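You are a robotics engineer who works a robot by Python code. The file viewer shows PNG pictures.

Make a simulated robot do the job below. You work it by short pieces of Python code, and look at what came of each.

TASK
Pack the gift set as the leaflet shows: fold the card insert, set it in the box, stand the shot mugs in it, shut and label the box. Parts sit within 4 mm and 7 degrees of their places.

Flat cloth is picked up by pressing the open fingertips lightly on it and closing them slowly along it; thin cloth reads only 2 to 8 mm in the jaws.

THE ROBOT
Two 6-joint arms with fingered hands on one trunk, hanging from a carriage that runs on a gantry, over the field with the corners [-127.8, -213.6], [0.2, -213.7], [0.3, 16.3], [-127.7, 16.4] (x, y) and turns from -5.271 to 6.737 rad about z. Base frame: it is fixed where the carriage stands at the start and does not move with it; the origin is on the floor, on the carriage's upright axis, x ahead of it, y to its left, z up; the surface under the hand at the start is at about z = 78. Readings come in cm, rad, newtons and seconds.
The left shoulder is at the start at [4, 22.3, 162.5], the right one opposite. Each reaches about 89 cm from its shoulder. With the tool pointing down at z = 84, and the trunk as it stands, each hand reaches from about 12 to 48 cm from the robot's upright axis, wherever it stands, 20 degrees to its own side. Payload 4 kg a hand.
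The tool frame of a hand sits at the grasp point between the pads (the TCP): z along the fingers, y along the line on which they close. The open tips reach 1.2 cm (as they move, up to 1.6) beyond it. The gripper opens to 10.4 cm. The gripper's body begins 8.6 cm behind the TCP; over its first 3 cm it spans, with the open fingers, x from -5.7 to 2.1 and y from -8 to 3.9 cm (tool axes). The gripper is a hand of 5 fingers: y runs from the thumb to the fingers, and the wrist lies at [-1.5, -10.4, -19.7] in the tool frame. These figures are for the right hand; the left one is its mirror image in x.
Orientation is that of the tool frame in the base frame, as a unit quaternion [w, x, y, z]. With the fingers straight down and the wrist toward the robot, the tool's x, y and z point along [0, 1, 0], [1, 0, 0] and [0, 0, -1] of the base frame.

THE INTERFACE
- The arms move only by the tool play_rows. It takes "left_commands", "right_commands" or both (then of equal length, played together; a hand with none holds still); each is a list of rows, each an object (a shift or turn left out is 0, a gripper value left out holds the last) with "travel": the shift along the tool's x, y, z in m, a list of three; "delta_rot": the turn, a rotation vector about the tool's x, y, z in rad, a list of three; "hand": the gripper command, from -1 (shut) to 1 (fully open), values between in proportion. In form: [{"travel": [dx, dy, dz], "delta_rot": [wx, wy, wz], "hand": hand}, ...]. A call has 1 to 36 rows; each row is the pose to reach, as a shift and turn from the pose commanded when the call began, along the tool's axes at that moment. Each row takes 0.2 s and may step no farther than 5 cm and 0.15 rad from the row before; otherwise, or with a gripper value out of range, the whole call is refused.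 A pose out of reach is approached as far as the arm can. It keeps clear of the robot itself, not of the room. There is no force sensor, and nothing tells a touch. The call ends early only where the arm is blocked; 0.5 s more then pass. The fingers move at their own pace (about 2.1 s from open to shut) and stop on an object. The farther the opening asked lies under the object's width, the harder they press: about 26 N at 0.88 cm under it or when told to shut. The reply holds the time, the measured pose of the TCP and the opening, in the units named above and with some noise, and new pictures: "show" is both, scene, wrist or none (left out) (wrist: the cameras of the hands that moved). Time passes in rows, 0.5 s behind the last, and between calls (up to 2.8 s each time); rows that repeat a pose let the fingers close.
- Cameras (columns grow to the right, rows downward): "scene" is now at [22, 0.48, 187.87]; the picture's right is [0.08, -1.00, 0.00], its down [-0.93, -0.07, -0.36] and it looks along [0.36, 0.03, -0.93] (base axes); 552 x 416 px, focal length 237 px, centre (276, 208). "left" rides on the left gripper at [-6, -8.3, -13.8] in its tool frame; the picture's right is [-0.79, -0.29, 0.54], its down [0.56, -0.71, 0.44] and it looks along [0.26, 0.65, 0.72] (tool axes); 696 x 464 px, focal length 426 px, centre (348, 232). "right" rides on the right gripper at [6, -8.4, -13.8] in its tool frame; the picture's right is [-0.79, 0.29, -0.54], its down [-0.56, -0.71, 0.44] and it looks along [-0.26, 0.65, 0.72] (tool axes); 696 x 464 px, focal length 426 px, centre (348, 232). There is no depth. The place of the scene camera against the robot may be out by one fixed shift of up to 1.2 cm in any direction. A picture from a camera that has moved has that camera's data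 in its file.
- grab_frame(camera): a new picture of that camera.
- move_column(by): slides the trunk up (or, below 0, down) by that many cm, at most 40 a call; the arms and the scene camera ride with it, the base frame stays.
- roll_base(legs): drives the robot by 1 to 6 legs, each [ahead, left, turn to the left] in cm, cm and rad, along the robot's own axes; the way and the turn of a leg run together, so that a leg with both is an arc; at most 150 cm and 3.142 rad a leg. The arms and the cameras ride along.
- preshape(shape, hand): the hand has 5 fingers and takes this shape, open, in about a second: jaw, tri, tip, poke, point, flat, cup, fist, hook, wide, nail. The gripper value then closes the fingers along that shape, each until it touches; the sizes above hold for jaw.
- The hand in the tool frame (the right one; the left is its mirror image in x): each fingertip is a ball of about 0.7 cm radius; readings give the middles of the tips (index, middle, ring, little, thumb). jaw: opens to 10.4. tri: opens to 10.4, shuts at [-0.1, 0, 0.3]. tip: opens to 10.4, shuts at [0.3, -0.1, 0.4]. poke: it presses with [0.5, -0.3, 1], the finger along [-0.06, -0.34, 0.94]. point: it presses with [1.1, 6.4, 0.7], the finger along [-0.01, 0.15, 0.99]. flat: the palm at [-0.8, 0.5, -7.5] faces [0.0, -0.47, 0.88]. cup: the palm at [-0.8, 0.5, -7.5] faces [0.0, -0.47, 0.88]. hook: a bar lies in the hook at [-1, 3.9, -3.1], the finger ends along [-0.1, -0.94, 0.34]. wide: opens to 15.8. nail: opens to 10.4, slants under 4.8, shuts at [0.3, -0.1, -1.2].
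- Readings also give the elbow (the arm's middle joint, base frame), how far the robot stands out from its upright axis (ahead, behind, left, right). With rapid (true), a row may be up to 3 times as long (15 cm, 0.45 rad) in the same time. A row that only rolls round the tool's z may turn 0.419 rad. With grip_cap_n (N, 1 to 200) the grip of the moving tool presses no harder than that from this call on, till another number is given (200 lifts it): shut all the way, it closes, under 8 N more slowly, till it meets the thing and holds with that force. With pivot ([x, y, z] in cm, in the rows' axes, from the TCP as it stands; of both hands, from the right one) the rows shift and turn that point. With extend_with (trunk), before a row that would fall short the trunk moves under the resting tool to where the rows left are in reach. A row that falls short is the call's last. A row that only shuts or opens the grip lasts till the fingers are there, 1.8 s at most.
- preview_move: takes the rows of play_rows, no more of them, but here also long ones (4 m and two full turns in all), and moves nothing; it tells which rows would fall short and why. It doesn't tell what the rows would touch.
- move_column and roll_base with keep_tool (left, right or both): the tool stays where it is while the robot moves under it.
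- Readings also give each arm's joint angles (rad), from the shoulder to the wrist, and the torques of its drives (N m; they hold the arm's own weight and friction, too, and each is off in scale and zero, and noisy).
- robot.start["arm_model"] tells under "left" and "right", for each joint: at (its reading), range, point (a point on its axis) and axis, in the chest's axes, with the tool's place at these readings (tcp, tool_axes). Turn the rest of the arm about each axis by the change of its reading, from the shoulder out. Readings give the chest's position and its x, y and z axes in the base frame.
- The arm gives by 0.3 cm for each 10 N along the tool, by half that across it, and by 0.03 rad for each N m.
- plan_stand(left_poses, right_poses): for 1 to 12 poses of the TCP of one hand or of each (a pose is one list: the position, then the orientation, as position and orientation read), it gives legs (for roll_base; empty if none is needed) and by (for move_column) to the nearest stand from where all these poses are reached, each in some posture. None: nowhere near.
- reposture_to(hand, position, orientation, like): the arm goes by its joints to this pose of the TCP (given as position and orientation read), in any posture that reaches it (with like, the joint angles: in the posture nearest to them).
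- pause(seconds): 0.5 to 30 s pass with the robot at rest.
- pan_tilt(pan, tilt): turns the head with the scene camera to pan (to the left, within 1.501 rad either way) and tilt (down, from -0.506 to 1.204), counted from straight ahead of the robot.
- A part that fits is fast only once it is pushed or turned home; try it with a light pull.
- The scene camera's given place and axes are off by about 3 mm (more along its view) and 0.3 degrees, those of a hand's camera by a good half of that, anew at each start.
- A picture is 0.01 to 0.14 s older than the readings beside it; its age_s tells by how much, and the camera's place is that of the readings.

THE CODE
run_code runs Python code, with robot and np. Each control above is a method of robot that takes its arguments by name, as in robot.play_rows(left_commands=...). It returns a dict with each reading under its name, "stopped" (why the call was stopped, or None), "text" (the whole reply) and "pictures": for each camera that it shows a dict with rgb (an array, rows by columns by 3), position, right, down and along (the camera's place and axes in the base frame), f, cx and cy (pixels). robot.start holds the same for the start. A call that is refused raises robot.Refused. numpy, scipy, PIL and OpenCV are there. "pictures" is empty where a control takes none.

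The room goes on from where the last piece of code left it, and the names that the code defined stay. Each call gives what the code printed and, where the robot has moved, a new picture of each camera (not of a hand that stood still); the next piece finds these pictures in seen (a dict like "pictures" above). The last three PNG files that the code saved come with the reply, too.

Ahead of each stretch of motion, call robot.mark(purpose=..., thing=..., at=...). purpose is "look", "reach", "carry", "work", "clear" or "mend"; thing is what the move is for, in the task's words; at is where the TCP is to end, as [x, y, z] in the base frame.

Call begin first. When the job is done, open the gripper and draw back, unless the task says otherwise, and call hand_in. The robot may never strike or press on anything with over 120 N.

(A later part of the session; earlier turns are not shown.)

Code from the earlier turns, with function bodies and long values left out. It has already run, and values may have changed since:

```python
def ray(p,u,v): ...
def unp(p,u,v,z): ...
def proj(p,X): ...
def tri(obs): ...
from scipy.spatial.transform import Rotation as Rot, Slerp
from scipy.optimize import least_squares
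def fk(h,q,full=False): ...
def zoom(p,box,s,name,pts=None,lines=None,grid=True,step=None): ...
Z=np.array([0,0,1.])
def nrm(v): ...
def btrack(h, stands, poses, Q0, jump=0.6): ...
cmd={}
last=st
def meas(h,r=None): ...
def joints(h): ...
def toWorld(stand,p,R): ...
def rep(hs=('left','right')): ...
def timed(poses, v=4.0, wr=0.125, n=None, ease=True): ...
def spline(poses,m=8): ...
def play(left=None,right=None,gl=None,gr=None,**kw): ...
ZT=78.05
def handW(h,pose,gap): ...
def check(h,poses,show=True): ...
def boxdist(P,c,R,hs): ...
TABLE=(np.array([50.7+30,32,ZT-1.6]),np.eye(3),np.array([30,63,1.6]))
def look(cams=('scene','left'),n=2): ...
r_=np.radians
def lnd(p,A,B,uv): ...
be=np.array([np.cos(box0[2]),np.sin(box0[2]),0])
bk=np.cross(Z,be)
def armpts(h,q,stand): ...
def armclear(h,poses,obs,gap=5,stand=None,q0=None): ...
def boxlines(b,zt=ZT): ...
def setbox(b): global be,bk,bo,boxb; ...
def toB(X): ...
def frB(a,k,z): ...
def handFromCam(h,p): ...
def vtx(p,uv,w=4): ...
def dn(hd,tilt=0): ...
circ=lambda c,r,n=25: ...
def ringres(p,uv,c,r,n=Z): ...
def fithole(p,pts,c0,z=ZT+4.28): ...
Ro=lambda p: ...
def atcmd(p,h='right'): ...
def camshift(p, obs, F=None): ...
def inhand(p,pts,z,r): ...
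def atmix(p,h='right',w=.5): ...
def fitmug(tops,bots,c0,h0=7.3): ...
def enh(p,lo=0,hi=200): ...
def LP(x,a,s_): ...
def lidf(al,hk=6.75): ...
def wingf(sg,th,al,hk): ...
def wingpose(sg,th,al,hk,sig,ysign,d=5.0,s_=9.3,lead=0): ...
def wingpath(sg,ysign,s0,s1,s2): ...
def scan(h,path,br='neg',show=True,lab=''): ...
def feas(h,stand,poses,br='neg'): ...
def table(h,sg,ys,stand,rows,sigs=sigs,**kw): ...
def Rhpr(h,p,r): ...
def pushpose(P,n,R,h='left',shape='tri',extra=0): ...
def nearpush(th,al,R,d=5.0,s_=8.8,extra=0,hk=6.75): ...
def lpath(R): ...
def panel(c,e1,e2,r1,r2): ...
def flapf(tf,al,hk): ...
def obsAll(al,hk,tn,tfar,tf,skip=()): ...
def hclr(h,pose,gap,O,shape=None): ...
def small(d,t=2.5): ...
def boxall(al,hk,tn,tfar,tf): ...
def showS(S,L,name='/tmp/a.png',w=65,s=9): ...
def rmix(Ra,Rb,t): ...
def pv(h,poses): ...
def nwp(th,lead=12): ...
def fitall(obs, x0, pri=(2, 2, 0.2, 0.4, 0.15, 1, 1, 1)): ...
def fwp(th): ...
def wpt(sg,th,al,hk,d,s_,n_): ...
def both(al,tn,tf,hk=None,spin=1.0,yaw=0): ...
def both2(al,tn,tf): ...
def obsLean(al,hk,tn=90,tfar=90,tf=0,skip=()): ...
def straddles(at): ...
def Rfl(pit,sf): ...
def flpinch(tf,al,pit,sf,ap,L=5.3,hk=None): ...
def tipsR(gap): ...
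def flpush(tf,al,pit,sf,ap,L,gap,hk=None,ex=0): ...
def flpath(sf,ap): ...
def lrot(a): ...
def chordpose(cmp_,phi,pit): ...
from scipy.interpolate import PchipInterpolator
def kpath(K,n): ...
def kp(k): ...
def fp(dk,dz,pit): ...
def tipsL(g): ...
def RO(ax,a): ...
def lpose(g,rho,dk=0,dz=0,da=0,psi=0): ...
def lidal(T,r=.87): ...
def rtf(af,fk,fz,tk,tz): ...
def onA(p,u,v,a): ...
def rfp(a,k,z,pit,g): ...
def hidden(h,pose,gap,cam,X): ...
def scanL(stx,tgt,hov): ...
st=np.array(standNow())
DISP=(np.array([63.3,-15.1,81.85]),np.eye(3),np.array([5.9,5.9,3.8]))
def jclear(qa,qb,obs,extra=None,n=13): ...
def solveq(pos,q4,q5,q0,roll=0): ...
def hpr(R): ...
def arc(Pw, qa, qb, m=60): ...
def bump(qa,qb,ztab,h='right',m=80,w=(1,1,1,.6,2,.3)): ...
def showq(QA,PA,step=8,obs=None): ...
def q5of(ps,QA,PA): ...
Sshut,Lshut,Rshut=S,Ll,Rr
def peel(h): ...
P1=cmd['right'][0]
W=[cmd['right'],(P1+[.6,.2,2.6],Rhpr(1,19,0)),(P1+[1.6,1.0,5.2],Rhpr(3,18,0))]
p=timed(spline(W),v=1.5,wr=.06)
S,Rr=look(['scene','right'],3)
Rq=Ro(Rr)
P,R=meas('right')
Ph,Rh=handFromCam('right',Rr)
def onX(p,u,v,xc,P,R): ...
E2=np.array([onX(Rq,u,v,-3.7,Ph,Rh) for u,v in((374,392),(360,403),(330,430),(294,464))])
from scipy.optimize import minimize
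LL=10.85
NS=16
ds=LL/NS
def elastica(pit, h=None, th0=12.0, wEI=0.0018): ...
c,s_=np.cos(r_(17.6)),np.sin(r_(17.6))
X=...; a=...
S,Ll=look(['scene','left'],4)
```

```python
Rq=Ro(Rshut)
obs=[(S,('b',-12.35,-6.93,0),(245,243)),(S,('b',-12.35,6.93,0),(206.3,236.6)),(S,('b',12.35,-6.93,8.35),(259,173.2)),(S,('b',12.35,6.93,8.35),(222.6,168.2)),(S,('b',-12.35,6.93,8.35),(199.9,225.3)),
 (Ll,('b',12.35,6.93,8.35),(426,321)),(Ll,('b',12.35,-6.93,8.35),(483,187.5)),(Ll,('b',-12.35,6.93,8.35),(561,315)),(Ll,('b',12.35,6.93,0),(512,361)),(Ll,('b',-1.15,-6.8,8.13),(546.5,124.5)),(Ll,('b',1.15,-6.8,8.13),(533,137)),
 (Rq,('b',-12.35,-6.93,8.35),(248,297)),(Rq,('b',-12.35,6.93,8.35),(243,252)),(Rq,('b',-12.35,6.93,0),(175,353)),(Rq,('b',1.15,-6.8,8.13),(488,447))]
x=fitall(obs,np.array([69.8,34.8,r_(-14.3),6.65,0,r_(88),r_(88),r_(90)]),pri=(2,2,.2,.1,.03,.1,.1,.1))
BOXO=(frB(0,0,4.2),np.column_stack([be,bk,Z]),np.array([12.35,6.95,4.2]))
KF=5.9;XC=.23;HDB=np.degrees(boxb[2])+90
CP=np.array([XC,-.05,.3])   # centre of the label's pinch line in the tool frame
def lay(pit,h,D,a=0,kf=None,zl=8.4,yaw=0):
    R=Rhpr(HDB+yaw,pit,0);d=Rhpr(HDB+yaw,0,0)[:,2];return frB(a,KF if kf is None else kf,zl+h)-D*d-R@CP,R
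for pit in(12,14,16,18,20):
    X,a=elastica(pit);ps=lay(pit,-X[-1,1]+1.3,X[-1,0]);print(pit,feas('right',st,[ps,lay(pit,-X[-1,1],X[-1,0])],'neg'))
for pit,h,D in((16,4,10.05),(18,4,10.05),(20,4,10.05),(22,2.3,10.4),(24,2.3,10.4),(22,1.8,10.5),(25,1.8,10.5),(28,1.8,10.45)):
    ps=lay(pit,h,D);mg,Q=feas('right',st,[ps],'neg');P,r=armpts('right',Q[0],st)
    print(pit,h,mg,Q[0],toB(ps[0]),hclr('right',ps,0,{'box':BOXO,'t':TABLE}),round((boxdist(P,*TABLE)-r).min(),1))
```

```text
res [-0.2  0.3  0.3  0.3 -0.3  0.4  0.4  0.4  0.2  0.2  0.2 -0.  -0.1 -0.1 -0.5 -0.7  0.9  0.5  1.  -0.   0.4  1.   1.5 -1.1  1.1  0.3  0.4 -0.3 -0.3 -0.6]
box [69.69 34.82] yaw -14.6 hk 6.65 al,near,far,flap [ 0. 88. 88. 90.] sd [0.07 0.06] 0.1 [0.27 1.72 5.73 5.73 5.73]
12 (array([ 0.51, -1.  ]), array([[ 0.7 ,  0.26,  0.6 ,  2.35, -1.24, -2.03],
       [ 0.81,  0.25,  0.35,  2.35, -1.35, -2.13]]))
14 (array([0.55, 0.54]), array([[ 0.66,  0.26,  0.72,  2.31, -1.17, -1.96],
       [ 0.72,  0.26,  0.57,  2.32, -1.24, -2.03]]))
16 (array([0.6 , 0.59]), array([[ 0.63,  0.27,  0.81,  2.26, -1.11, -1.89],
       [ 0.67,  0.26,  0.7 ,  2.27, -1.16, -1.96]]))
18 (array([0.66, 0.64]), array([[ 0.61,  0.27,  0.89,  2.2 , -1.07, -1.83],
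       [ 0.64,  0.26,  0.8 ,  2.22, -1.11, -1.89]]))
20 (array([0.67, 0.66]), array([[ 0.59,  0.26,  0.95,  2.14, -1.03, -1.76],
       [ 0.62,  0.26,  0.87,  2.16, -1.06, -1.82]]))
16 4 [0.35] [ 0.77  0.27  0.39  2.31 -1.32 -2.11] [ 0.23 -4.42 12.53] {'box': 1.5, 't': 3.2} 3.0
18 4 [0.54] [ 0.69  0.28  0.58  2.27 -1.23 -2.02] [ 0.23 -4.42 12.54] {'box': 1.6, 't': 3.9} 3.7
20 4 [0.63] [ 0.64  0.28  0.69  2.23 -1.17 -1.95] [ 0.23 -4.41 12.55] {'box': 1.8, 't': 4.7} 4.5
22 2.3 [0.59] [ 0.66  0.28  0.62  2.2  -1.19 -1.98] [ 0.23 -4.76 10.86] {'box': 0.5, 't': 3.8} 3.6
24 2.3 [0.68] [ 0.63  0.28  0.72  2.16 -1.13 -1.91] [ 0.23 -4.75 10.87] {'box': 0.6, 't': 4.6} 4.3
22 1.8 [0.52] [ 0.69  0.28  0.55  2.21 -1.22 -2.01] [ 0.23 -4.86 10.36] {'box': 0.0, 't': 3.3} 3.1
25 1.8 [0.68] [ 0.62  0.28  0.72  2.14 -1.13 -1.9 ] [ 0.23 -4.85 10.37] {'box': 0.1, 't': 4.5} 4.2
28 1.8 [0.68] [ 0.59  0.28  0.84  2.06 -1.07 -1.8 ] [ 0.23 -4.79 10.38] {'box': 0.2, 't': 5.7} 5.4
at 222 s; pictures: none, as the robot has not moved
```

```python
X16,_=elastica(16);HOV=lay(16,-X16[-1,1]+1.4,X16[-1,0]+.3);mg,Q=feas('right',st,[HOV],'neg');qH=Q[0];print(HOV[0],qH)
Qs,_=btrack('right',[st],[cmd['right']],[joints('right')]);qa=Qs[0,0]
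QA=bump(qa,qH,([0,.15,.5,.85,1],[cmd['right'][0][2],96.2,98.3,97.3,HOV[0][2]]))
PA=[toWorld(st,*fk('right',q)) for q in QA]
EL={pp:elastica(pp)[0] for pp in range(8,44,4)}
def labelpts(ps):
    pit=hpr(ps[1])[1];X=EL[min(EL,key=lambda k:abs(k-pit-1))];d=nrm(ps[1][:,2]*[1,1,0]);c=ps[0]+ps[1]@CP
    return np.array([c+x*d+z*Z+s*ps[1][:,0] for x,z in X[::4] for s in(-3.9,0,3.9)])
Pl_,rl_=handW('left',cmd['left'],9.6)
for q,ps in list(zip(QA,PA))[::7]+[(QA[-1],PA[-1])]:
    P,r=armpts('right',q,st);P2,r2=handW('right',ps,0);P=np.vstack([P,P2]);r=np.r_[r,r2];Lp=labelpts(ps)
    print(q,ps[0],hpr(ps[1]),[round(float((boxdist(P,*o)-r).min()),1) for o in[BOXO,TABLE,DISP]],'label',[round(float(boxdist(Lp,*o).min()),1) for o in[BOXO,DISP]],round(float((np.linalg.norm(Lp[:,None]-Pl_[None],axis=2)-rl_).min()),1))
```

```text
[69.18 31.96 95.  ] [ 0.62  0.27  0.83  2.26 -1.11 -1.88]
[-0.74  0.92  2.01  1.58  1.1  -0.83] [ 58.2  -13.95  94.18] [ 3. 18.  0.] [41.3, 13.6, 6.3] label [36.8, 0.9] 51.0
[-0.57  0.89  1.95  1.6   0.91 -0.85] [ 63.24 -10.92  95.06] [ 6. 19. -0.] [38.1, 11.2, 6.9] label [32.2, 2.7] 47.7
[-0.39  0.85  1.89  1.64  0.71 -0.89] [67.92 -7.9  96.24] [10. 20. -0.] [34.8, 10.6, 7.7] label [27.9, 7.4] 44.8
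[-0.22  0.81  1.82  1.69  0.52 -0.96] [72.04 -4.78 97.25] [13. 22. -0.] [31.3, 11.7, 6.3] label [24.2, 11.0] 42.3
[-0.06  0.76  1.74  1.77  0.33 -1.06] [75.41 -1.23 97.87] [17. 24. -0.] [27.7, 13.3, 6.0] label [20.3, 14.9] 39.5
[ 0.08  0.69  1.65  1.86  0.13 -1.18] [77.83  3.03 98.15] [23. 26. -0.] [23.7, 14.3, 6.9] label [16.0, 18.4] 36.1
[ 0.21  0.62  1.55  1.96 -0.07 -1.32] [79.17  8.01 98.28] [30. 27.  0.] [19.5, 14.9, 8.1] label [10.9, 22.4] 31.8
[ 0.32  0.55  1.43  2.05 -0.27 -1.47] [79.38 13.33 98.31] [38. 27.  0.] [15.4, 14.7, 9.3] label [5.8, 26.6] 26.8
[ 0.41  0.48  1.3   2.13 -0.47 -1.6 ] [78.52 18.52 98.1 ] [47. 25.  0.] [12.0, 13.9, 10.4] label [3.6, 30.7] 21.5
[ 0.49  0.41  1.17  2.19 -0.66 -1.7 ] [76.68 23.25 97.45] [56. 23. -0.] [9.7, 12.4, 11.5] label [2.9, 34.4] 16.2
[ 0.55  0.35  1.02  2.23 -0.86 -1.79] [73.92 27.41 96.38] [64. 20. -0.] [7.8, 10.3, 12.8] label [2.3, 37.7] 10.9
[ 0.6   0.29  0.88  2.25 -1.05 -1.86] [70.33 31.01 95.25] [73. 17.  0.] [6.2, 8.0, 14.1] label [1.6, 40.8] 6.1
[ 0.62  0.27  0.83  2.26 -1.11 -1.88] [69.18 31.96 95.  ] [75. 16. -0.] [5.9, 7.3, 14.4] label [1.4, 41.7] 5.0
at 222 s; pictures: none, as the robot has not moved
```

```python
def bump2(qa,qb,ztab,xtab,h='right',m=80,w=(1,1,1,.6,2,.3)):
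    T=np.linspace(0,1,21);w=np.array(w)
    def Qof(x,T):return qa+np.outer(T,qb-qa)+np.outer(np.sin(np.pi*T),x[:6])+np.outer(np.sin(2*np.pi*T),x[6:])
    zf=PchipInterpolator(*ztab);xf=PchipInterpolator(*xtab)
    def f(x):
        ps=[toWorld(st,*fk(h,q)) for q in Qof(x,T)]
        return np.r_[[(a[0][2]-zf(t))*.4 for a,t in zip(ps,T)],[(a[0][0]-xf(t))*.12 for a,t in zip(ps,T)],[a[1][2,0]*5 for a in ps],[a[1][2,2]*1.0+.3 for a in ps],x[:6]*w*3,x[6:]*w*8]
    x=least_squares(f,np.zeros(12)).x;return Qof(x,np.linspace(0,1,m))
QA=bump2(qa,qH,([0,.15,.5,.85,1],[cmd['right'][0][2],96.5,98.6,97.9,HOV[0][2]]),([0,.5,1],[58.2,69,69.2]))
PA=[toWorld(st,*fk('right',q)) for q in QA]
for q,ps in list(zip(QA,PA))[::7]+[(QA[-1],PA[-1])]:
    P,r=armpts('right',q,st);P2,r2=handW('right',ps,0);P=np.vstack([P,P2]);r=np.r_[r,r2];Lp=labelpts(ps)
    print(q,ps[0],hpr(ps[1]),[round(float((boxdist(P,*o)-r).min()),1) for o in[BOXO,TABLE,DISP]],'label',[round(float(boxdist(Lp,*o).min()),1) for o in[BOXO,DISP]])
def timed2(poses,v,wr,nin=2.5,nout=4.5):
    P=np.array([p[0] for p in poses],float);Rr_=Rot.from_matrix(np.array([p[1] for p in poses]))
    d=np.maximum(np.linalg.norm(np.diff(P,axis=0),axis=1)/v,(Rr_[1:]*Rr_[:-1].inv()).magnitude()/wr)+1e-6;s=np.r_[0,np.cumsum(d)];L=s[-1]
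    n=int(np.ceil(L+(nin+nout)/2));k=np.arange(n)+.5;vel=np.minimum(1,np.minimum((k+.3)/nin,(n-k+.1)/nout));t=np.minimum(np.cumsum(vel)/vel.sum()*L,L);sl=Slerp(s,Rr_)
    return [(np.array([np.interp(x,s,P[:,j]) for j in range(3)]),sl(x).as_matrix()) for x in t]
best=None
for v in np.arange(3.7,4.7,.02):
  for nin in(2.,2.4,2.8,3.2):
    rows=timed2([cmd['right']]+PA[1:],v,.135*v/4.7,nin);q5=np.array([q5of(a,QA,PA) for a in rows]);pts=np.r_[q5,(q5[1:]+q5[:-1])/2];sc=np.abs(pts).min()
    stp=max(np.linalg.norm(a[0]-b[0]) for a,b in zip(rows[1:],rows[:-1]));rt=max(Rot.from_matrix(a[1]@b[1].T).magnitude() for a,b in zip(rows[1:],rows[:-1]))
    if stp<4.9 and rt<.147 and(best is None or sc>best[0]):best=(sc,v,rows,q5,stp,rt)
print(best[0],best[1],len(best[2]),best[3],best[4:]);p=best[2];pv('right',p)
```

```text
[-0.74  0.92  2.01  1.58  1.1  -0.83] [ 58.2  -13.95  94.18] [ 3. 18.  0.] [41.3, 13.6, 6.3] label [36.8, 0.9]
[-0.6   0.86  2.02  1.59  0.9  -0.89] [61.35 -8.83 95.3 ] [ 8. 19.  0.] [37.1, 12.5, 7.1] label [30.5, 2.1]
[-0.45  0.8   2.02  1.61  0.7  -0.96] [64.06 -3.71 96.66] [13. 19.  0.] [32.0, 12.1, 9.7] label [24.5, 6.2]
[-0.31  0.73  2.    1.66  0.5  -1.05] [66.28  1.33 97.67] [19. 20. -0.] [27.3, 12.4, 9.9] label [18.8, 11.8]
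[-0.18  0.65  1.96  1.75  0.3  -1.16] [67.97  6.48 98.16] [24. 22. -0.] [22.7, 12.9, 9.5] label [13.4, 17.0]
[-0.05  0.57  1.89  1.85  0.09 -1.29] [69.08 11.88 98.33] [32. 23. -0.] [18.3, 13.3, 9.9] label [8.0, 22.1]
[ 0.07  0.49  1.79  1.97 -0.11 -1.43] [69.64 17.29 98.5 ] [40. 23.  0.] [14.3, 13.4, 11.0] label [4.2, 27.1]
[ 0.18  0.41  1.66  2.08 -0.31 -1.56] [69.85 22.21 98.71] [48. 21.  1.] [11.8, 13.0, 12.6] label [4.6, 32.0]
[ 0.29  0.36  1.5   2.17 -0.5  -1.67] [69.95 26.19 98.68] [55. 19.  0.] [10.5, 12.2, 14.1] label [4.6, 36.1]
[ 0.39  0.32  1.31  2.23 -0.69 -1.76] [70.04 29.04 98.05] [62. 17. -0.] [9.1, 10.9, 14.7] label [4.4, 39.0]
[ 0.49  0.29  1.11  2.25 -0.88 -1.82] [69.99 30.81 96.8 ] [68. 17. -0.] [7.7, 9.4, 14.4] label [3.2, 40.6]
[ 0.59  0.28  0.9   2.26 -1.06 -1.87] [69.46 31.77 95.35] [74. 16. -0.] [6.3, 7.8, 14.4] label [1.7, 41.5]
[ 0.62  0.27  0.83  2.26 -1.11 -1.88] [69.18 31.96 95.  ] [75. 16. -0.] [5.9, 7.3, 14.4] label [1.4, 41.7]
0.041837757529261214 4.6800000000000015 16 [ 1.06  0.98  0.85  0.7   0.54  0.37  0.21  0.04 -0.13 -0.3  -0.49 -0.69 -0.87 -1.   -1.08 -1.11] (np.float64(4.492948391093969), 0.1290547853102531)
preview right 16 every row is in reach
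at 222 s; pictures: scene
```

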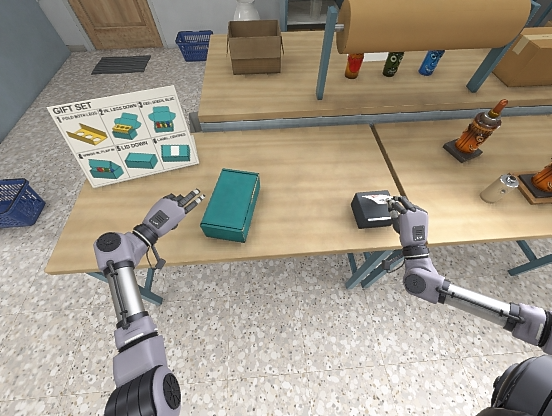

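```python
robot.mark(purpose='carry',thing='label',at=[float(x) for x in p[-1][0]])
ok=play(right=p)
rep()
S,Ll,Rr=look(['scene','left','right'],4)
TGT=[[frB(a,k,8.4) for a,k in((-3.9,-5.8),(-3.9,5.9),(3.9,5.9),(3.9,-5.8),(-3.9,-5.8))]]
zoom(S,(195,160,280,250),12,'/tmp/a.png',lines=TGT+boxlines(boxb))
zoom(Ll,(340,0,696,400),3,'/tmp/b.png',lines=TGT+boxlines(boxb))
zoom(Ro(Rr),(0,180,460,464),2.7,'/tmp/c.png',lines=TGT+boxlines(boxb))
```

```text
t 225.9 stand [ -0.09  16.29   0.47 127.27]
left [63.19 46.73 92.31] z [ 0.78 -0.18 -0.6 ] y [ 0.3  -0.73  0.61] gap 9.67 q [ 0.69 -0.12  1.03  1.26 -1.07 -1.87] err [-0.08  0.09  0.  ] [0.002, -0.002, 0.001]
right [69.02 31.84 95.06] z [ 0.24  0.93 -0.28] y [0.06 0.27 0.96] gap 0.0 q [ 0.61  0.27  0.85  2.26 -1.11 -1.88] err [-0.16 -0.12  0.06] [-0.002, -0.006, 0.004]
at 226 s; pictures: scene, right, a.png, b.png, c.png
```

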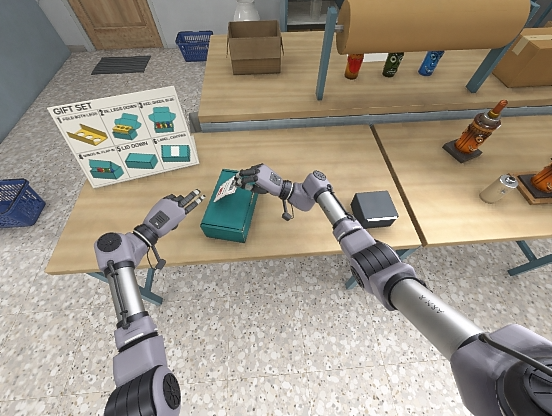

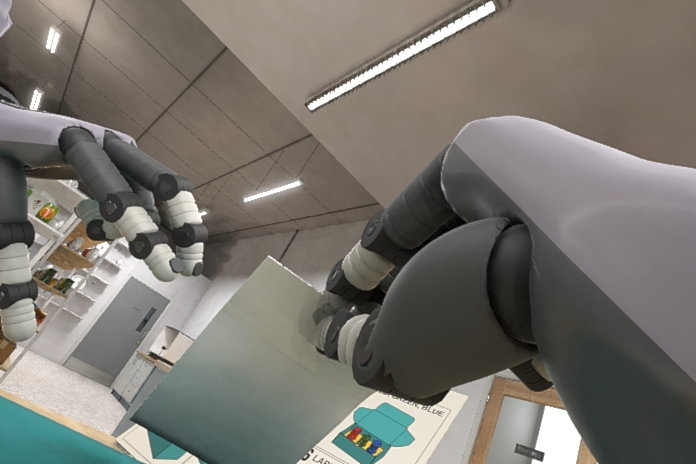

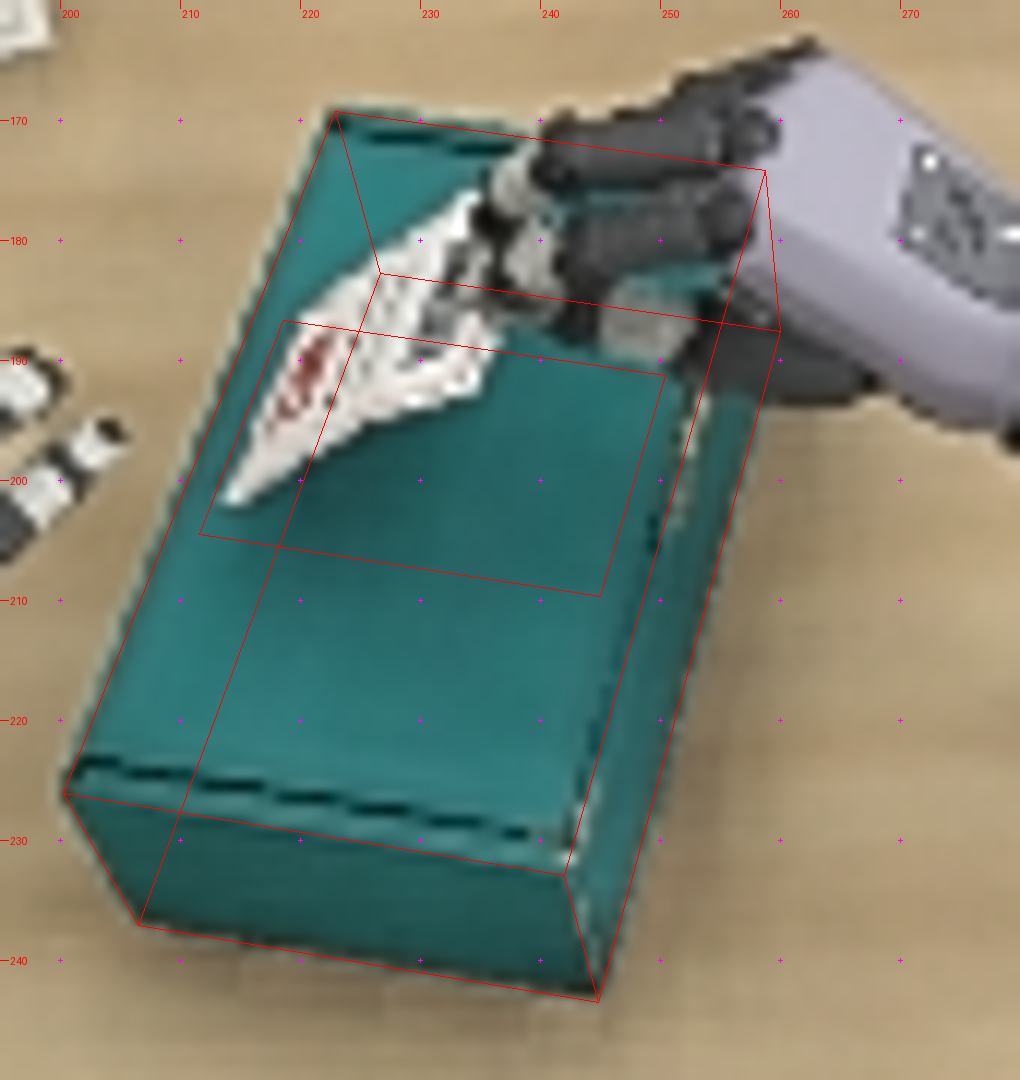

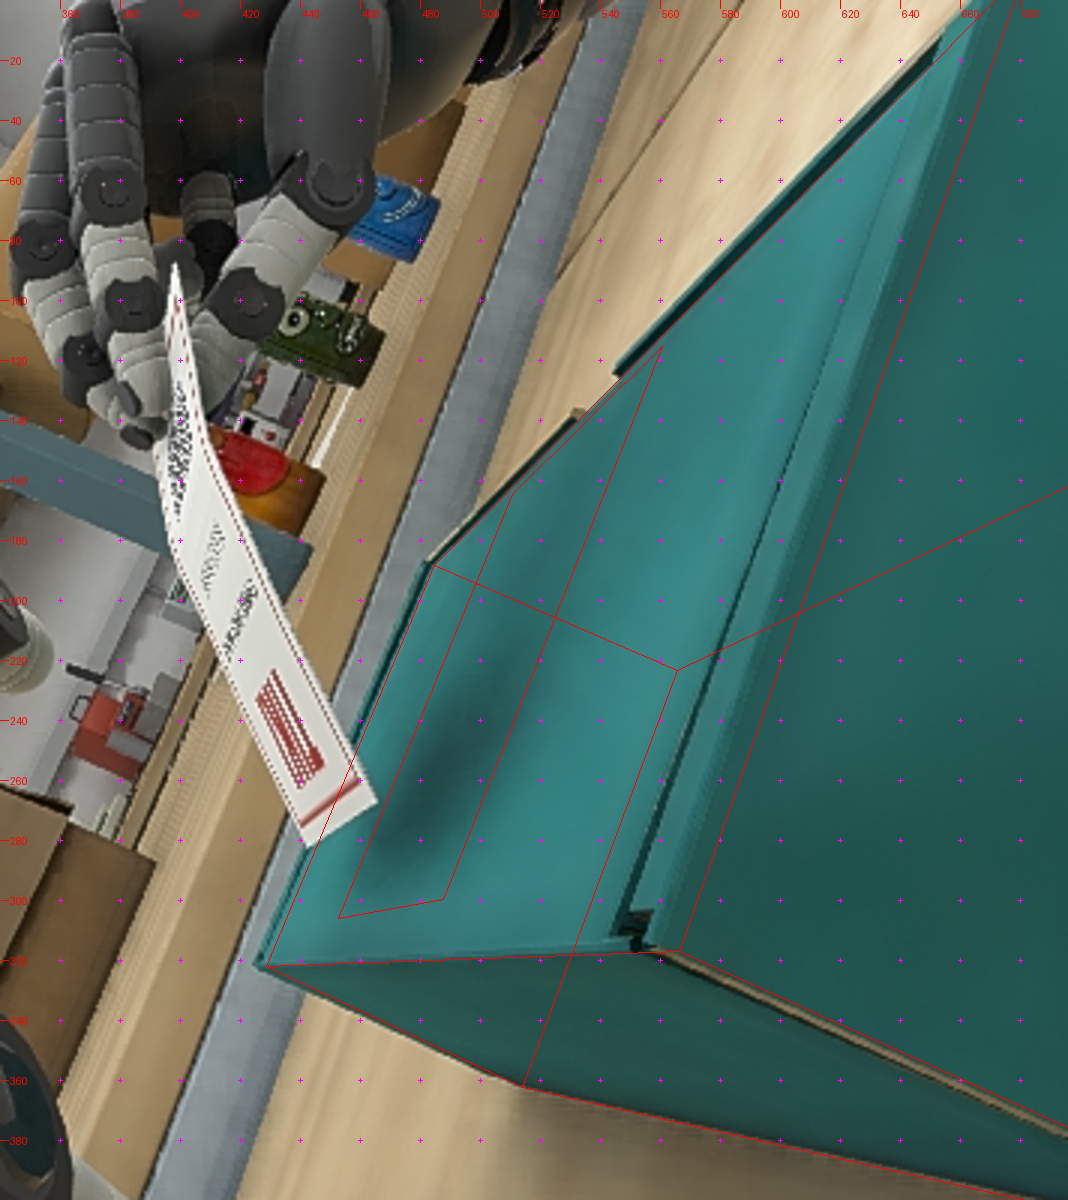

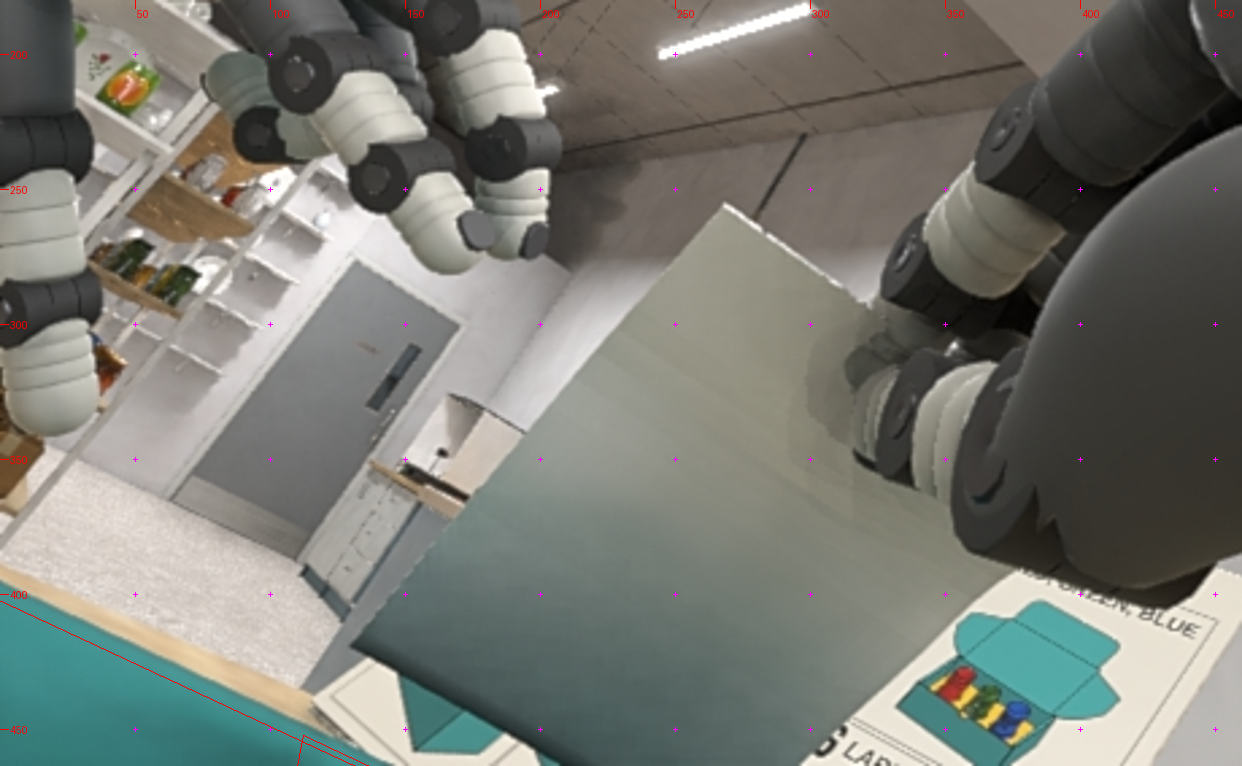

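```python
Rq=Ro(Rr)
for nm,ob in(('far/near-side',[(Ll,465.5,267),(S,213.2,202),(Rq,130,419)]),('  L+R',[(Ll,465.5,267),(Rq,130,419)]),('  L+S',[(Ll,465.5,267),(S,213.2,202)]),('far/far-side',[(Ll,443,282.3),(S,220,186.2)]),('pinched/near-side',[(Ll,398,86.5),(S,234.7,192.7),(Rq,268,255)])):
    X,e=tri(ob);print(nm,toB(X),[np.round(a,1).tolist() for a in e])
for nm,uv,a in(('far corner near',(465.5,267),-3.9),('far corner far',(443,282.3),3.9),('pinched',(398,86.5),-3.9),('box far back',(426,321),12.35),('box near back',(561,315),-12.35),('box far front',(483,187.5),12.35),('lid hinge near',(546,311.5),-11.2)):print(nm,onA(Ll,*uv,a))
ed=[(398,86.5),(401.5,110),(406,135),(412,152),(424,180),(437,207),(452,239),(465.5,267)]
E=np.array([onA(Ll,*uv,-3.9) for uv in ed]);print(E[:,1:].round(2).tolist(),np.linalg.norm(np.diff(E,axis=0),axis=1).sum())
P,R=meas('right');print('pinch meas',toB(P+R@CP),'cmd',toB(cmd['right'][0]+cmd['right'][1]@CP))
zoom(S,(205,170,245,210),22,'/tmp/a.png');zoom(Ll,(380,70,500,300),5,'/tmp/b.png')
```

```text
far/near-side [-4.04  4.86 10.14] [[-0.2, 0.7], [0.1, 0.5], [3.8, -1.0]]
  L+R [-4.15  4.83 10.1 ] [[1.2, 0.3], [1.1, -1.2]]
  L+S [-3.92  4.86 10.17] [[-1.2, 0.8], [0.2, 0.2]]
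far/far-side [3.14 4.81 9.82] [[-0.6, 0.4], [0.1, 0.1]]
pinched/near-side [-3.94 -3.55 17.62] [[1.8, -0.5], [-0.2, -0.2], [0.5, -1.0]]
far corner near [-3.9   4.78 10.12]
far corner far [3.9  4.63 9.67]
pinched [-3.9 -3.5 17.7]
box far back [12.35  6.93  8.4 ]
box near back [-12.35   6.94   8.31]
box far front [12.35 -6.94  8.33]
lid hinge near [-11.2    6.79   8.33]
[[-3.5, 17.7], [-2.2, 16.91], [-0.87, 16.05], [-0.06, 15.32], [1.2, 14.05], [2.35, 12.78], [3.67, 11.35], [4.78, 10.12]] 11.309371710584172
pinch meas [-0.12 -2.78 16.88] cmd [ 0.   -2.63 16.82]
at 226 s; pictures: a.png, b.png
```

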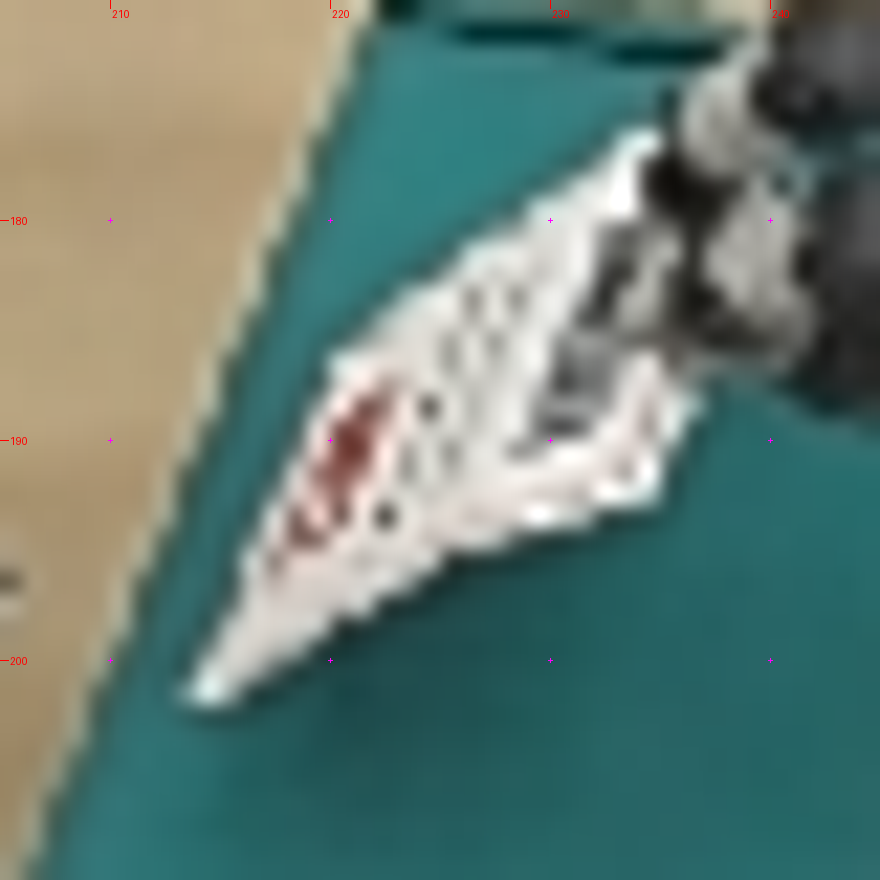

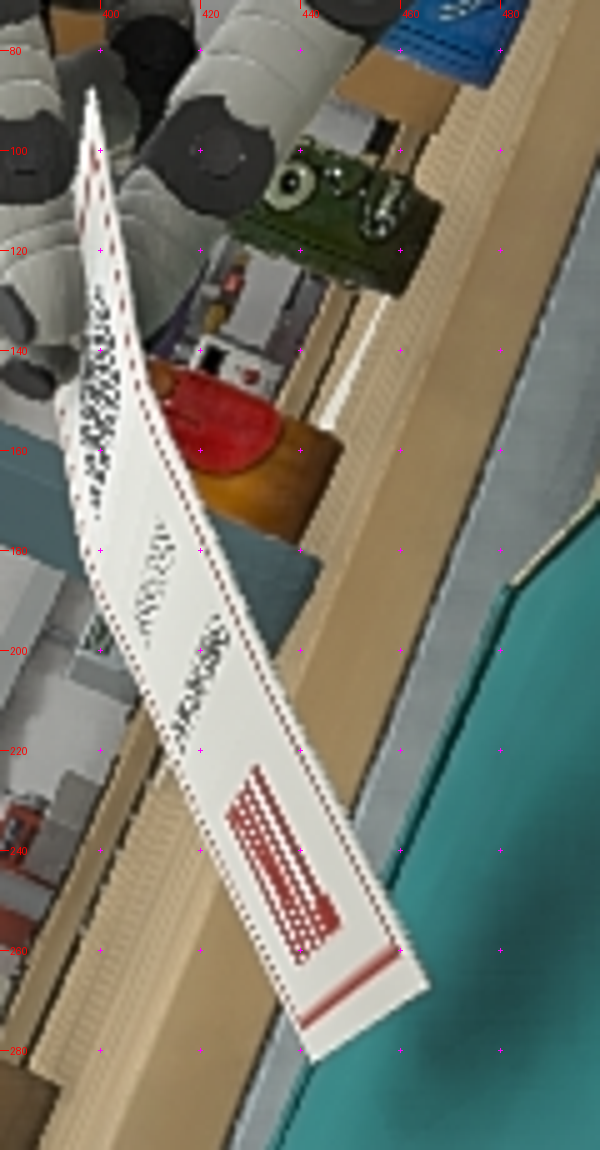

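```python
def labP(x,s,t):
    # x: a,k,z of pinched edge centre, yaw, roll, th1..3, length, width ; s 0..1 along, t -1..1 across
    Q=Rot.from_rotvec([0,0,x[3]]).as_matrix()@Rot.from_rotvec([0,x[4],0]).as_matrix();v=np.array([t*x[9]/2,0.,0.]);rem=s*x[8]
    for th in x[5:8]:
        l=min(rem,x[8]/3);rem-=l;v=v+l*np.array([0,np.cos(th),-np.sin(th)])
    return frB(*(x[:3]+Q@v))
def fitlab(pts,lns,x0,pri):
    def res(x):
        r=[]
        for c,st_,uv in pts:r+=list((proj(c,labP(x,*st_))-np.array(uv))/(.6 if c['f']<300 else 1.5))
        for c,s0,s1,uv in lns:r.append(lnd(c,labP(x,*s0),labP(x,*s1),np.array(uv,float))/(.6 if c['f']<300 else 1.5))
        return np.r_[r,(x-x0)/np.array(pri)]
    s=least_squares(res,np.array(x0,float),loss='soft_l1');x=s.x;sd=np.sqrt(np.diag(np.linalg.inv(s.jac.T@s.jac)))
    print('res',np.round(s.fun[:-10],1));print('pinched centre',x[:3],'yaw,roll,th',np.degrees(x[3:8]),'L,W',x[8:],'sd',sd[:3],sd[8:]);print('far centre',toB(labP(x,1,0)),'corners',toB(labP(x,1,-1)),toB(labP(x,1,1)));return x
pts=[(Ll,(0,-1),(398,86.5)),(Ll,(1,-1),(465.5,267.3)),(Ll,(1,1),(443,282.3)),(Rq,(0,-1),(268,255)),(Rq,(1,-1),(130,419)),(S,(1,-1),(213.4,202)),(S,(1,1),(220,186.2)),(S,(0,-1),(234.7,192.7)),(S,(0,1),(233.9,175.8))]
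lns=[(Ll,(0,-1),(1/3,-1),(404.5,125)),(Ll,(1/3,-1),(2/3,-1),(425,180)),(Ll,(2/3,-1),(1,-1),(452,238)),(Ll,(1/3,1),(2/3,1),(406.5,206)),(Ll,(2/3,1),(1,1),(431,259)),(Ll,(0,1),(1/3,1),(393.5,165)),
 (Rq,(1,-1),(1,1),(205,463)),(Rq,(0,-1),(0,1),(322,292)),(Rq,(1/3,1),(2/3,1),(360,403)),(Rq,(2/3,1),(1,1),(298,463))]
xl=fitlab(pts,lns,[0,-3.5,17.6,0,0,r_(32),r_(46),r_(48),11.4,7.55],[1,1,1,.1,.1,.3,.3,.3,.4,.3])
```

```text
res [ 0.4  0.6  1.3  0.3 -0.1  0.4  0.3 -0.5  0.3 -0.1 -0.2  1.5  1.  -0.7 -0.9 -0.6 11.8 -2.6  0.1 -0.4  0.5  0.   0.3  1.   1.3 -0.3 -0.4 -0.3]
pinched centre [-0.12 -3.49 17.48] yaw,roll,th [-0.64  2.41 31.83 47.64 47.99] L,W [11.34  7.62] sd [0.06 0.1  0.05] [0.1  0.08]
far centre [-0.35  4.8   9.89] corners [-4.15  4.84 10.05] [3.46 4.75 9.73]
at 226 s; pictures: none, as the robot has not moved
```

```python
KF=5.77
Pc,Rc=cmd['right'];pin=Pc+Rc@CP
Qroll=RO(bk,-2.2)@RO(Z,.4)
far_w=labP(xl,1,0);edge_w=labP(xl,0,0);pm=meas('right')[0]+meas('right')[1]@CP
far_new=pm+Qroll@(far_w-pm);edge_new=pm+Qroll@(edge_w-pm);print(toB(far_new),toB(edge_new),toB(pm+Qroll@(labP(xl,1,1)-pm)),toB(pm+Qroll@(labP(xl,1,-1)-pm)))
d=frB(0,KF,8.4+.35)-far_new;d=d-be*(d@be)-be*(toB(far_new)[0]+toB(edge_new)[0])/2;print('shift',d@be,d@bk,d[2])
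R1=Qroll@Rc;T1=(pin+d-R1@CP,R1)
p=timed([cmd['right'],(T1[0]+.55*Z-.15*bk,R1),T1],n=5)
if check('right',p):
    robot.mark(purpose='carry',thing='label',at=[float(x) for x in p[-1][0]])
    ok=play(right=p)
rep()
S,Ll,Rr=look(['scene','left','right'],4)
TGT=[[frB(a,k,8.25+k*.025) for a,k in((-3.81,KF-11.34),(-3.81,KF),(3.81,KF),(3.81,KF-11.34),(-3.81,KF-11.34))]]
zoom(S,(205,170,255,215),20,'/tmp/a.png',lines=TGT)
zoom(Ll,(400,80,540,330),5,'/tmp/b.png',lines=TGT)
zoom(Ro(Rr),(80,230,400,464),3.8,'/tmp/c.png',lines=TGT)
```

```text
[-0.13  4.79  9.89] [-0.14 -3.49 17.48] [3.68 4.78 9.87] [-3.94  4.81  9.9 ]
shift 0.13315308962170855 0.975301245931567 -1.1387735989940069
right rows 5 fail -1 margin 0.59 maxstep 0.06 qend [ 0.71  0.25  0.63  2.26 -1.2  -2.01]
t 227.2 stand [ -0.1   16.29   0.47 127.27]
left [63.18 46.75 92.31] z [ 0.78 -0.18 -0.6 ] y [ 0.3  -0.73  0.61] gap 9.67 q [ 0.69 -0.12  1.03  1.26 -1.07 -1.87] err [-0.09  0.11  0.  ] [0.002, -0.002, 0.001]
right [69.5  32.74 94.12] z [ 0.24  0.93 -0.28] y [0.03 0.28 0.96] gap 0.0 q [ 0.71  0.25  0.65  2.25 -1.2  -2.  ] err [-0.05 -0.13  0.25] [-0.0, -0.001, 0.002]
at 227 s; pictures: scene, right, a.png, b.png, c.png
```

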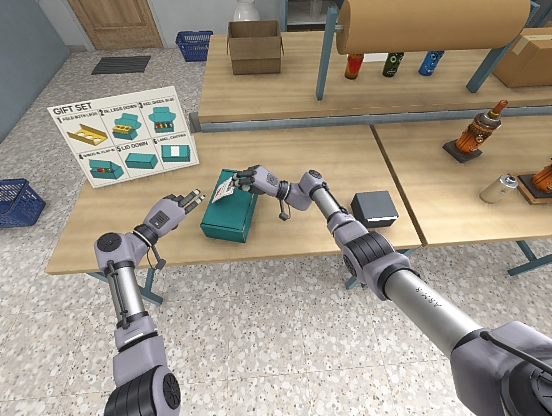

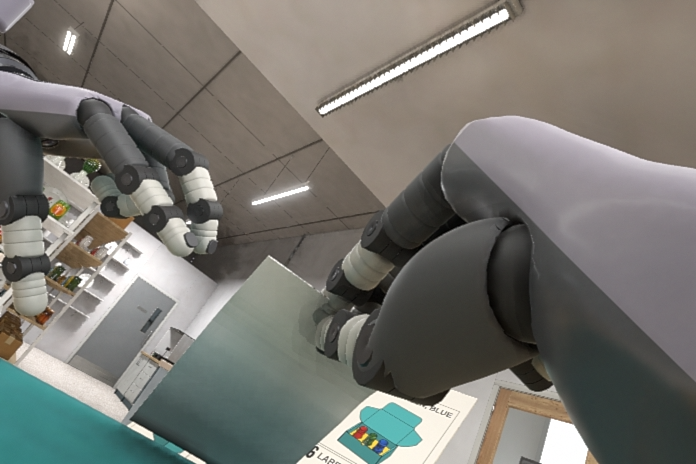

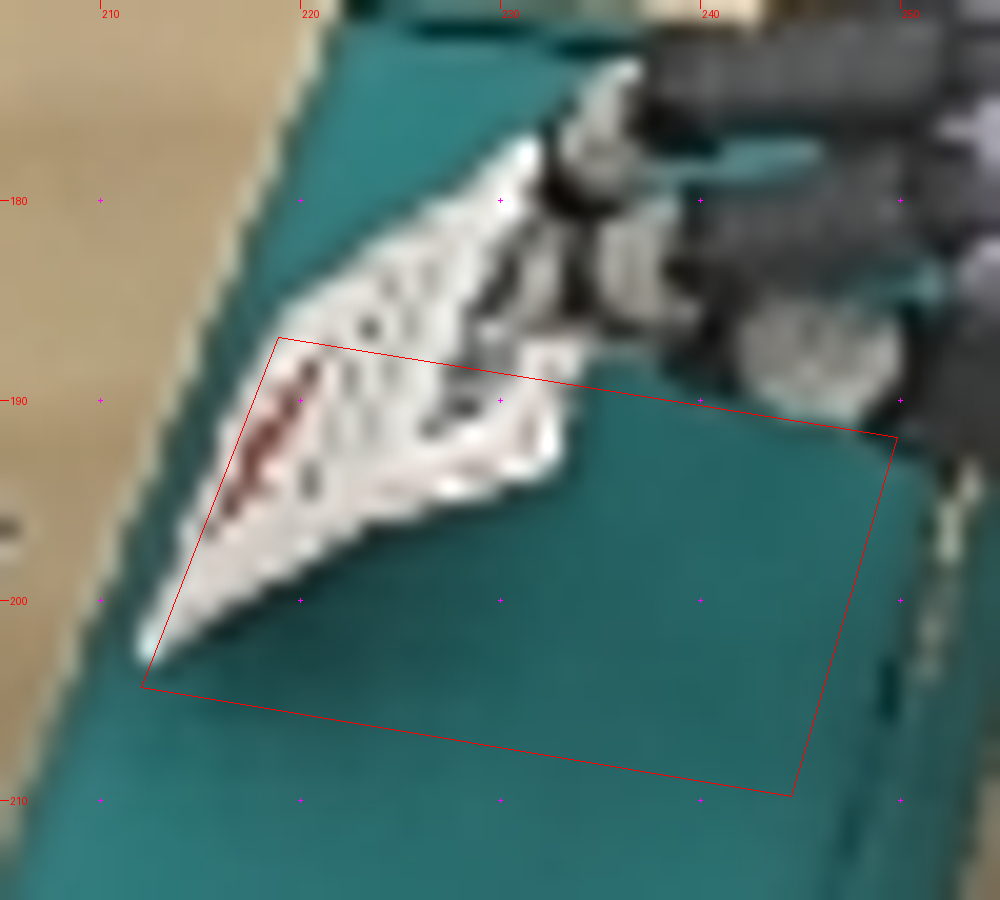

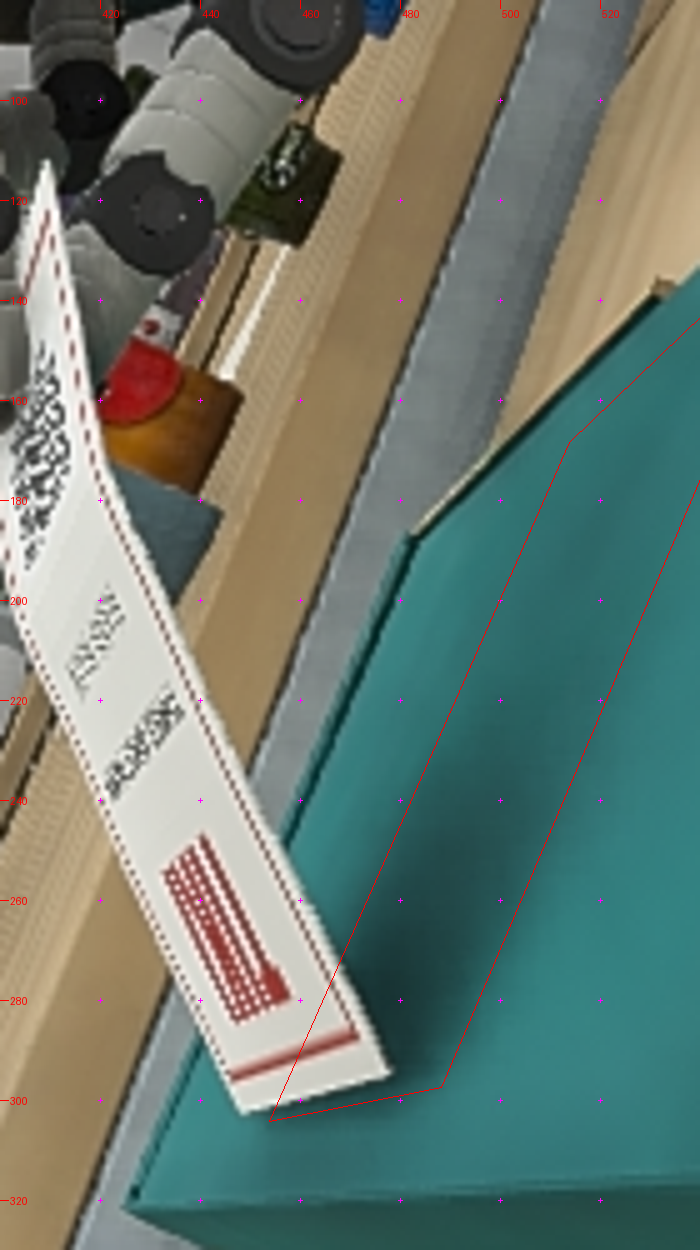

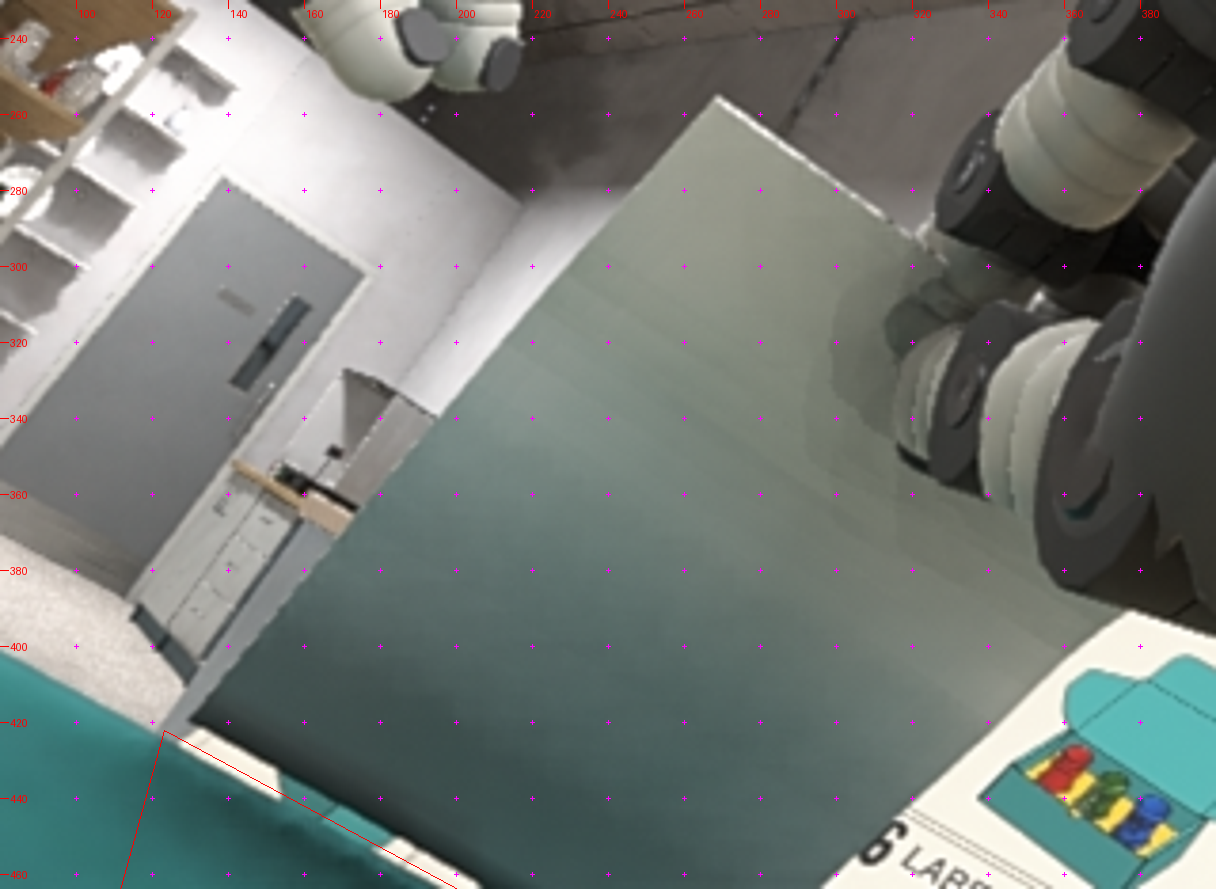

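```python
Rq=Ro(Rr)
pts=[(Ll,(0,-1),(409.2,111)),(Ll,(1,-1),(478.3,294.7)),(Ll,(1,1),(448.5,302.6)),(Rq,(0,-1),(268.5,255)),(Rq,(1,-1),(130,419.3)),(S,(1,-1),(211.9,203.2)),(S,(1,1),(218.9,185.8)),(S,(0,-1),(232.7,193.6))]
lns=[(Ll,(0,-1),(1/3,-1),(416.5,150)),(Ll,(1/3,-1),(2/3,-1),(435,205)),(Ll,(2/3,-1),(1,-1),(463,262)),(Ll,(1/3,1),(2/3,1),(413,227)),(Ll,(2/3,1),(1,1),(437,279)),
 (Rq,(1,-1),(1,1),(206,463)),(Rq,(0,-1),(0,1),(321,291.5)),(Rq,(1/3,1),(2/3,1),(360,403)),(Rq,(2/3,1),(1,1),(297,463))]
xl=fitlab(pts,lns,[0,-2.5,16.4,0,0,r_(32),r_(47.6),r_(48),11.34,7.62],[1,1,1,.1,.1,.1,.1,.1,.1,.08])
for nm,uv,a in(('far corner near',(478.3,294.7),-3.81),('far corner far',(448.5,302.6),3.81),('box far back',(425,321),12.35)):print(nm,onA(Ll,*uv,a))
print('scene only',toB(unp(S,211.9,203.2,ZT+8.9)),toB(unp(S,218.9,185.8,ZT+8.9)))
lseg=11.34/3
def chain(th1,H,c=4.88):
    # hinge 1 at height H over the lid, first segment at th1 below the horizontal
    def E(a):
        z1=H-lseg*np.sin(a[0]);z2=z1-lseg*np.sin(a[1])
        return 100*(.5*c*((a[0]-th1)**2+(a[1]-a[0])**2)+((H+z1)/2+(z1+z2)/2)/lseg+300*(min(z1,0)**2+min(z2,0)**2))
    a=minimize(E,[np.arcsin(min(.8,H/2/lseg))]*2,method='Nelder-Mead',options=dict(xatol=1e-5,fatol=1e-8)).x;return lseg*np.cos(a).sum(),np.degrees(a)
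for th1,H in((32,6),(32,5.5),(33,5),(34.5,4),(36,3),(37.5,2),(39,1),(40,.4)):print(th1,H,chain(r_(th1),H))
```

```text
res [ 2.   1.3  2.3  0.6  1.   0.2  0.4 -0.5  1.3 -0.6  0.3  0.2  0.2  0.2 -1.  -0.1  0.6  0.   0.2 -0.2  0.2  1.6  0.2 -0.3  0.1]
pinched centre [ 0.27 -2.49 16.27] yaw,roll,th [-0.26  0.48 30.7  46.33 50.85] L,W [11.36  7.65] sd [0.06 0.11 0.06] [0.08 0.06]
far centre [0.24 5.77 8.66] corners [-3.58  5.79  8.69] [4.07 5.75 8.63]
far corner near [-3.81  5.86  8.93]
far corner far [3.81 5.82 8.78]
box far back [12.35  6.98  8.48]
scene only [-3.66  5.77  8.9 ] [3.92 5.7  8.9 ]
32 6 (np.float64(4.917529303513357), array([47.56, 51.24]))
32 5.5 (np.float64(5.184092954720069), array([45.43, 47.96]))
33 5 (np.float64(5.670204073809895), array([41.48, 41.33]))
34.5 4 (np.float64(6.406408657804853), array([34.47, 29.49]))
36 3 (np.float64(6.911245610228497), array([28.17, 18.76]))
37.5 2 (np.float64(7.236031774114659), array([22.21,  8.7 ]))
39 1 (np.float64(7.4252739136927), array([15.34,  0.01]))
40 0.4 (np.float64(7.538641774943226), array([ 6.09, -0.01]))
at 227 s; pictures: none, as the robot has not moved
```

```python
Pc,Rc=cmd['right']
h1=frB(.15,KF-5.0,8.8+5.62);H1t=Rc.T@(h1-Pc);print(H1t,toB(labP(xl,1/3,0)))
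def layp(H,dp,Dh,a=.03):
    R=RO(be,-dp)@Rc;return frB(a,KF-Dh,8.4+H)-R@H1t,R
K=[(5.8,0,4.99,.05),(5.5,.1,5.1,.03),(5.0,.8,5.6,.03),(4.3,2,6.13,.03),(3.45,3.4,6.63,.03),(2.55,4.9,7.02,.03),(1.7,6.2,7.28,.03),(.95,7.3,7.43,.03),(.45,8,7.5,.03),(.22,8.3,7.53,.03)]
p=[layp(*k) for k in K]
print([hpr(ps[1])[1] for ps in p],toB(p[-1][0]),hclr('right',p[-1],0,{'box':(frB(0,0,4.07),BOXO[1],np.array([12.35,6.95,4.07]))}),armclear('right',p,[TABLE],0))
if check('right',p) and pv('right',p):
    robot.mark(purpose='carry',thing='label',at=[float(x) for x in p[-1][0]])
    ok=play(right=p)
rep()
S,Ll,Rr=look(['scene','left','right'],4)
zoom(S,(195,160,270,240),14,'/tmp/a.png',lines=TGT)
zoom(Ll,(400,60,600,330),4.5,'/tmp/b.png',lines=TGT)
zoom(Ro(Rr),(80,200,400,464),3.8,'/tmp/c.png',lines=TGT)
```

```text
[ 0.24 -0.6   2.97] [ 0.27  0.77 14.33]
[np.float64(16.0), np.float64(16.0), np.float64(17.0), np.float64(18.0), np.float64(19.0), np.float64(21.0), np.float64(22.0), np.float64(23.0), np.float64(24.0), np.float64(24.0)] [ 0.24 -4.22 10.4 ] {'box': 0.1} [6.07 5.81 5.61 5.42 5.17 4.92 4.63 4.36 4.16 4.06]
right rows 10 fail -1 margin 0.55 maxstep 0.03 qend [ 0.69  0.27  0.6   2.15 -1.19 -1.99]
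preview right 10 every row is in reach
t 229.5 stand [ -0.1   16.29   0.47 127.27]
left [63.18 46.75 92.31] z [ 0.78 -0.18 -0.6 ] y [ 0.3  -0.73  0.61] gap 9.67 q [ 0.69 -0.12  1.03  1.26 -1.07 -1.87] err [-0.09  0.11  0.  ] [0.002, -0.002, 0.001]
right [68.74 30.6  88.56] z [ 0.23  0.88 -0.41] y [0.06 0.41 0.91] gap 0.0 q [ 0.68  0.27  0.62  2.14 -1.19 -1.99] err [-0.12 -0.08  0.11] [-0.004, -0.006, 0.006]
at 230 s; pictures: scene, right, a.png, b.png, c.png
```

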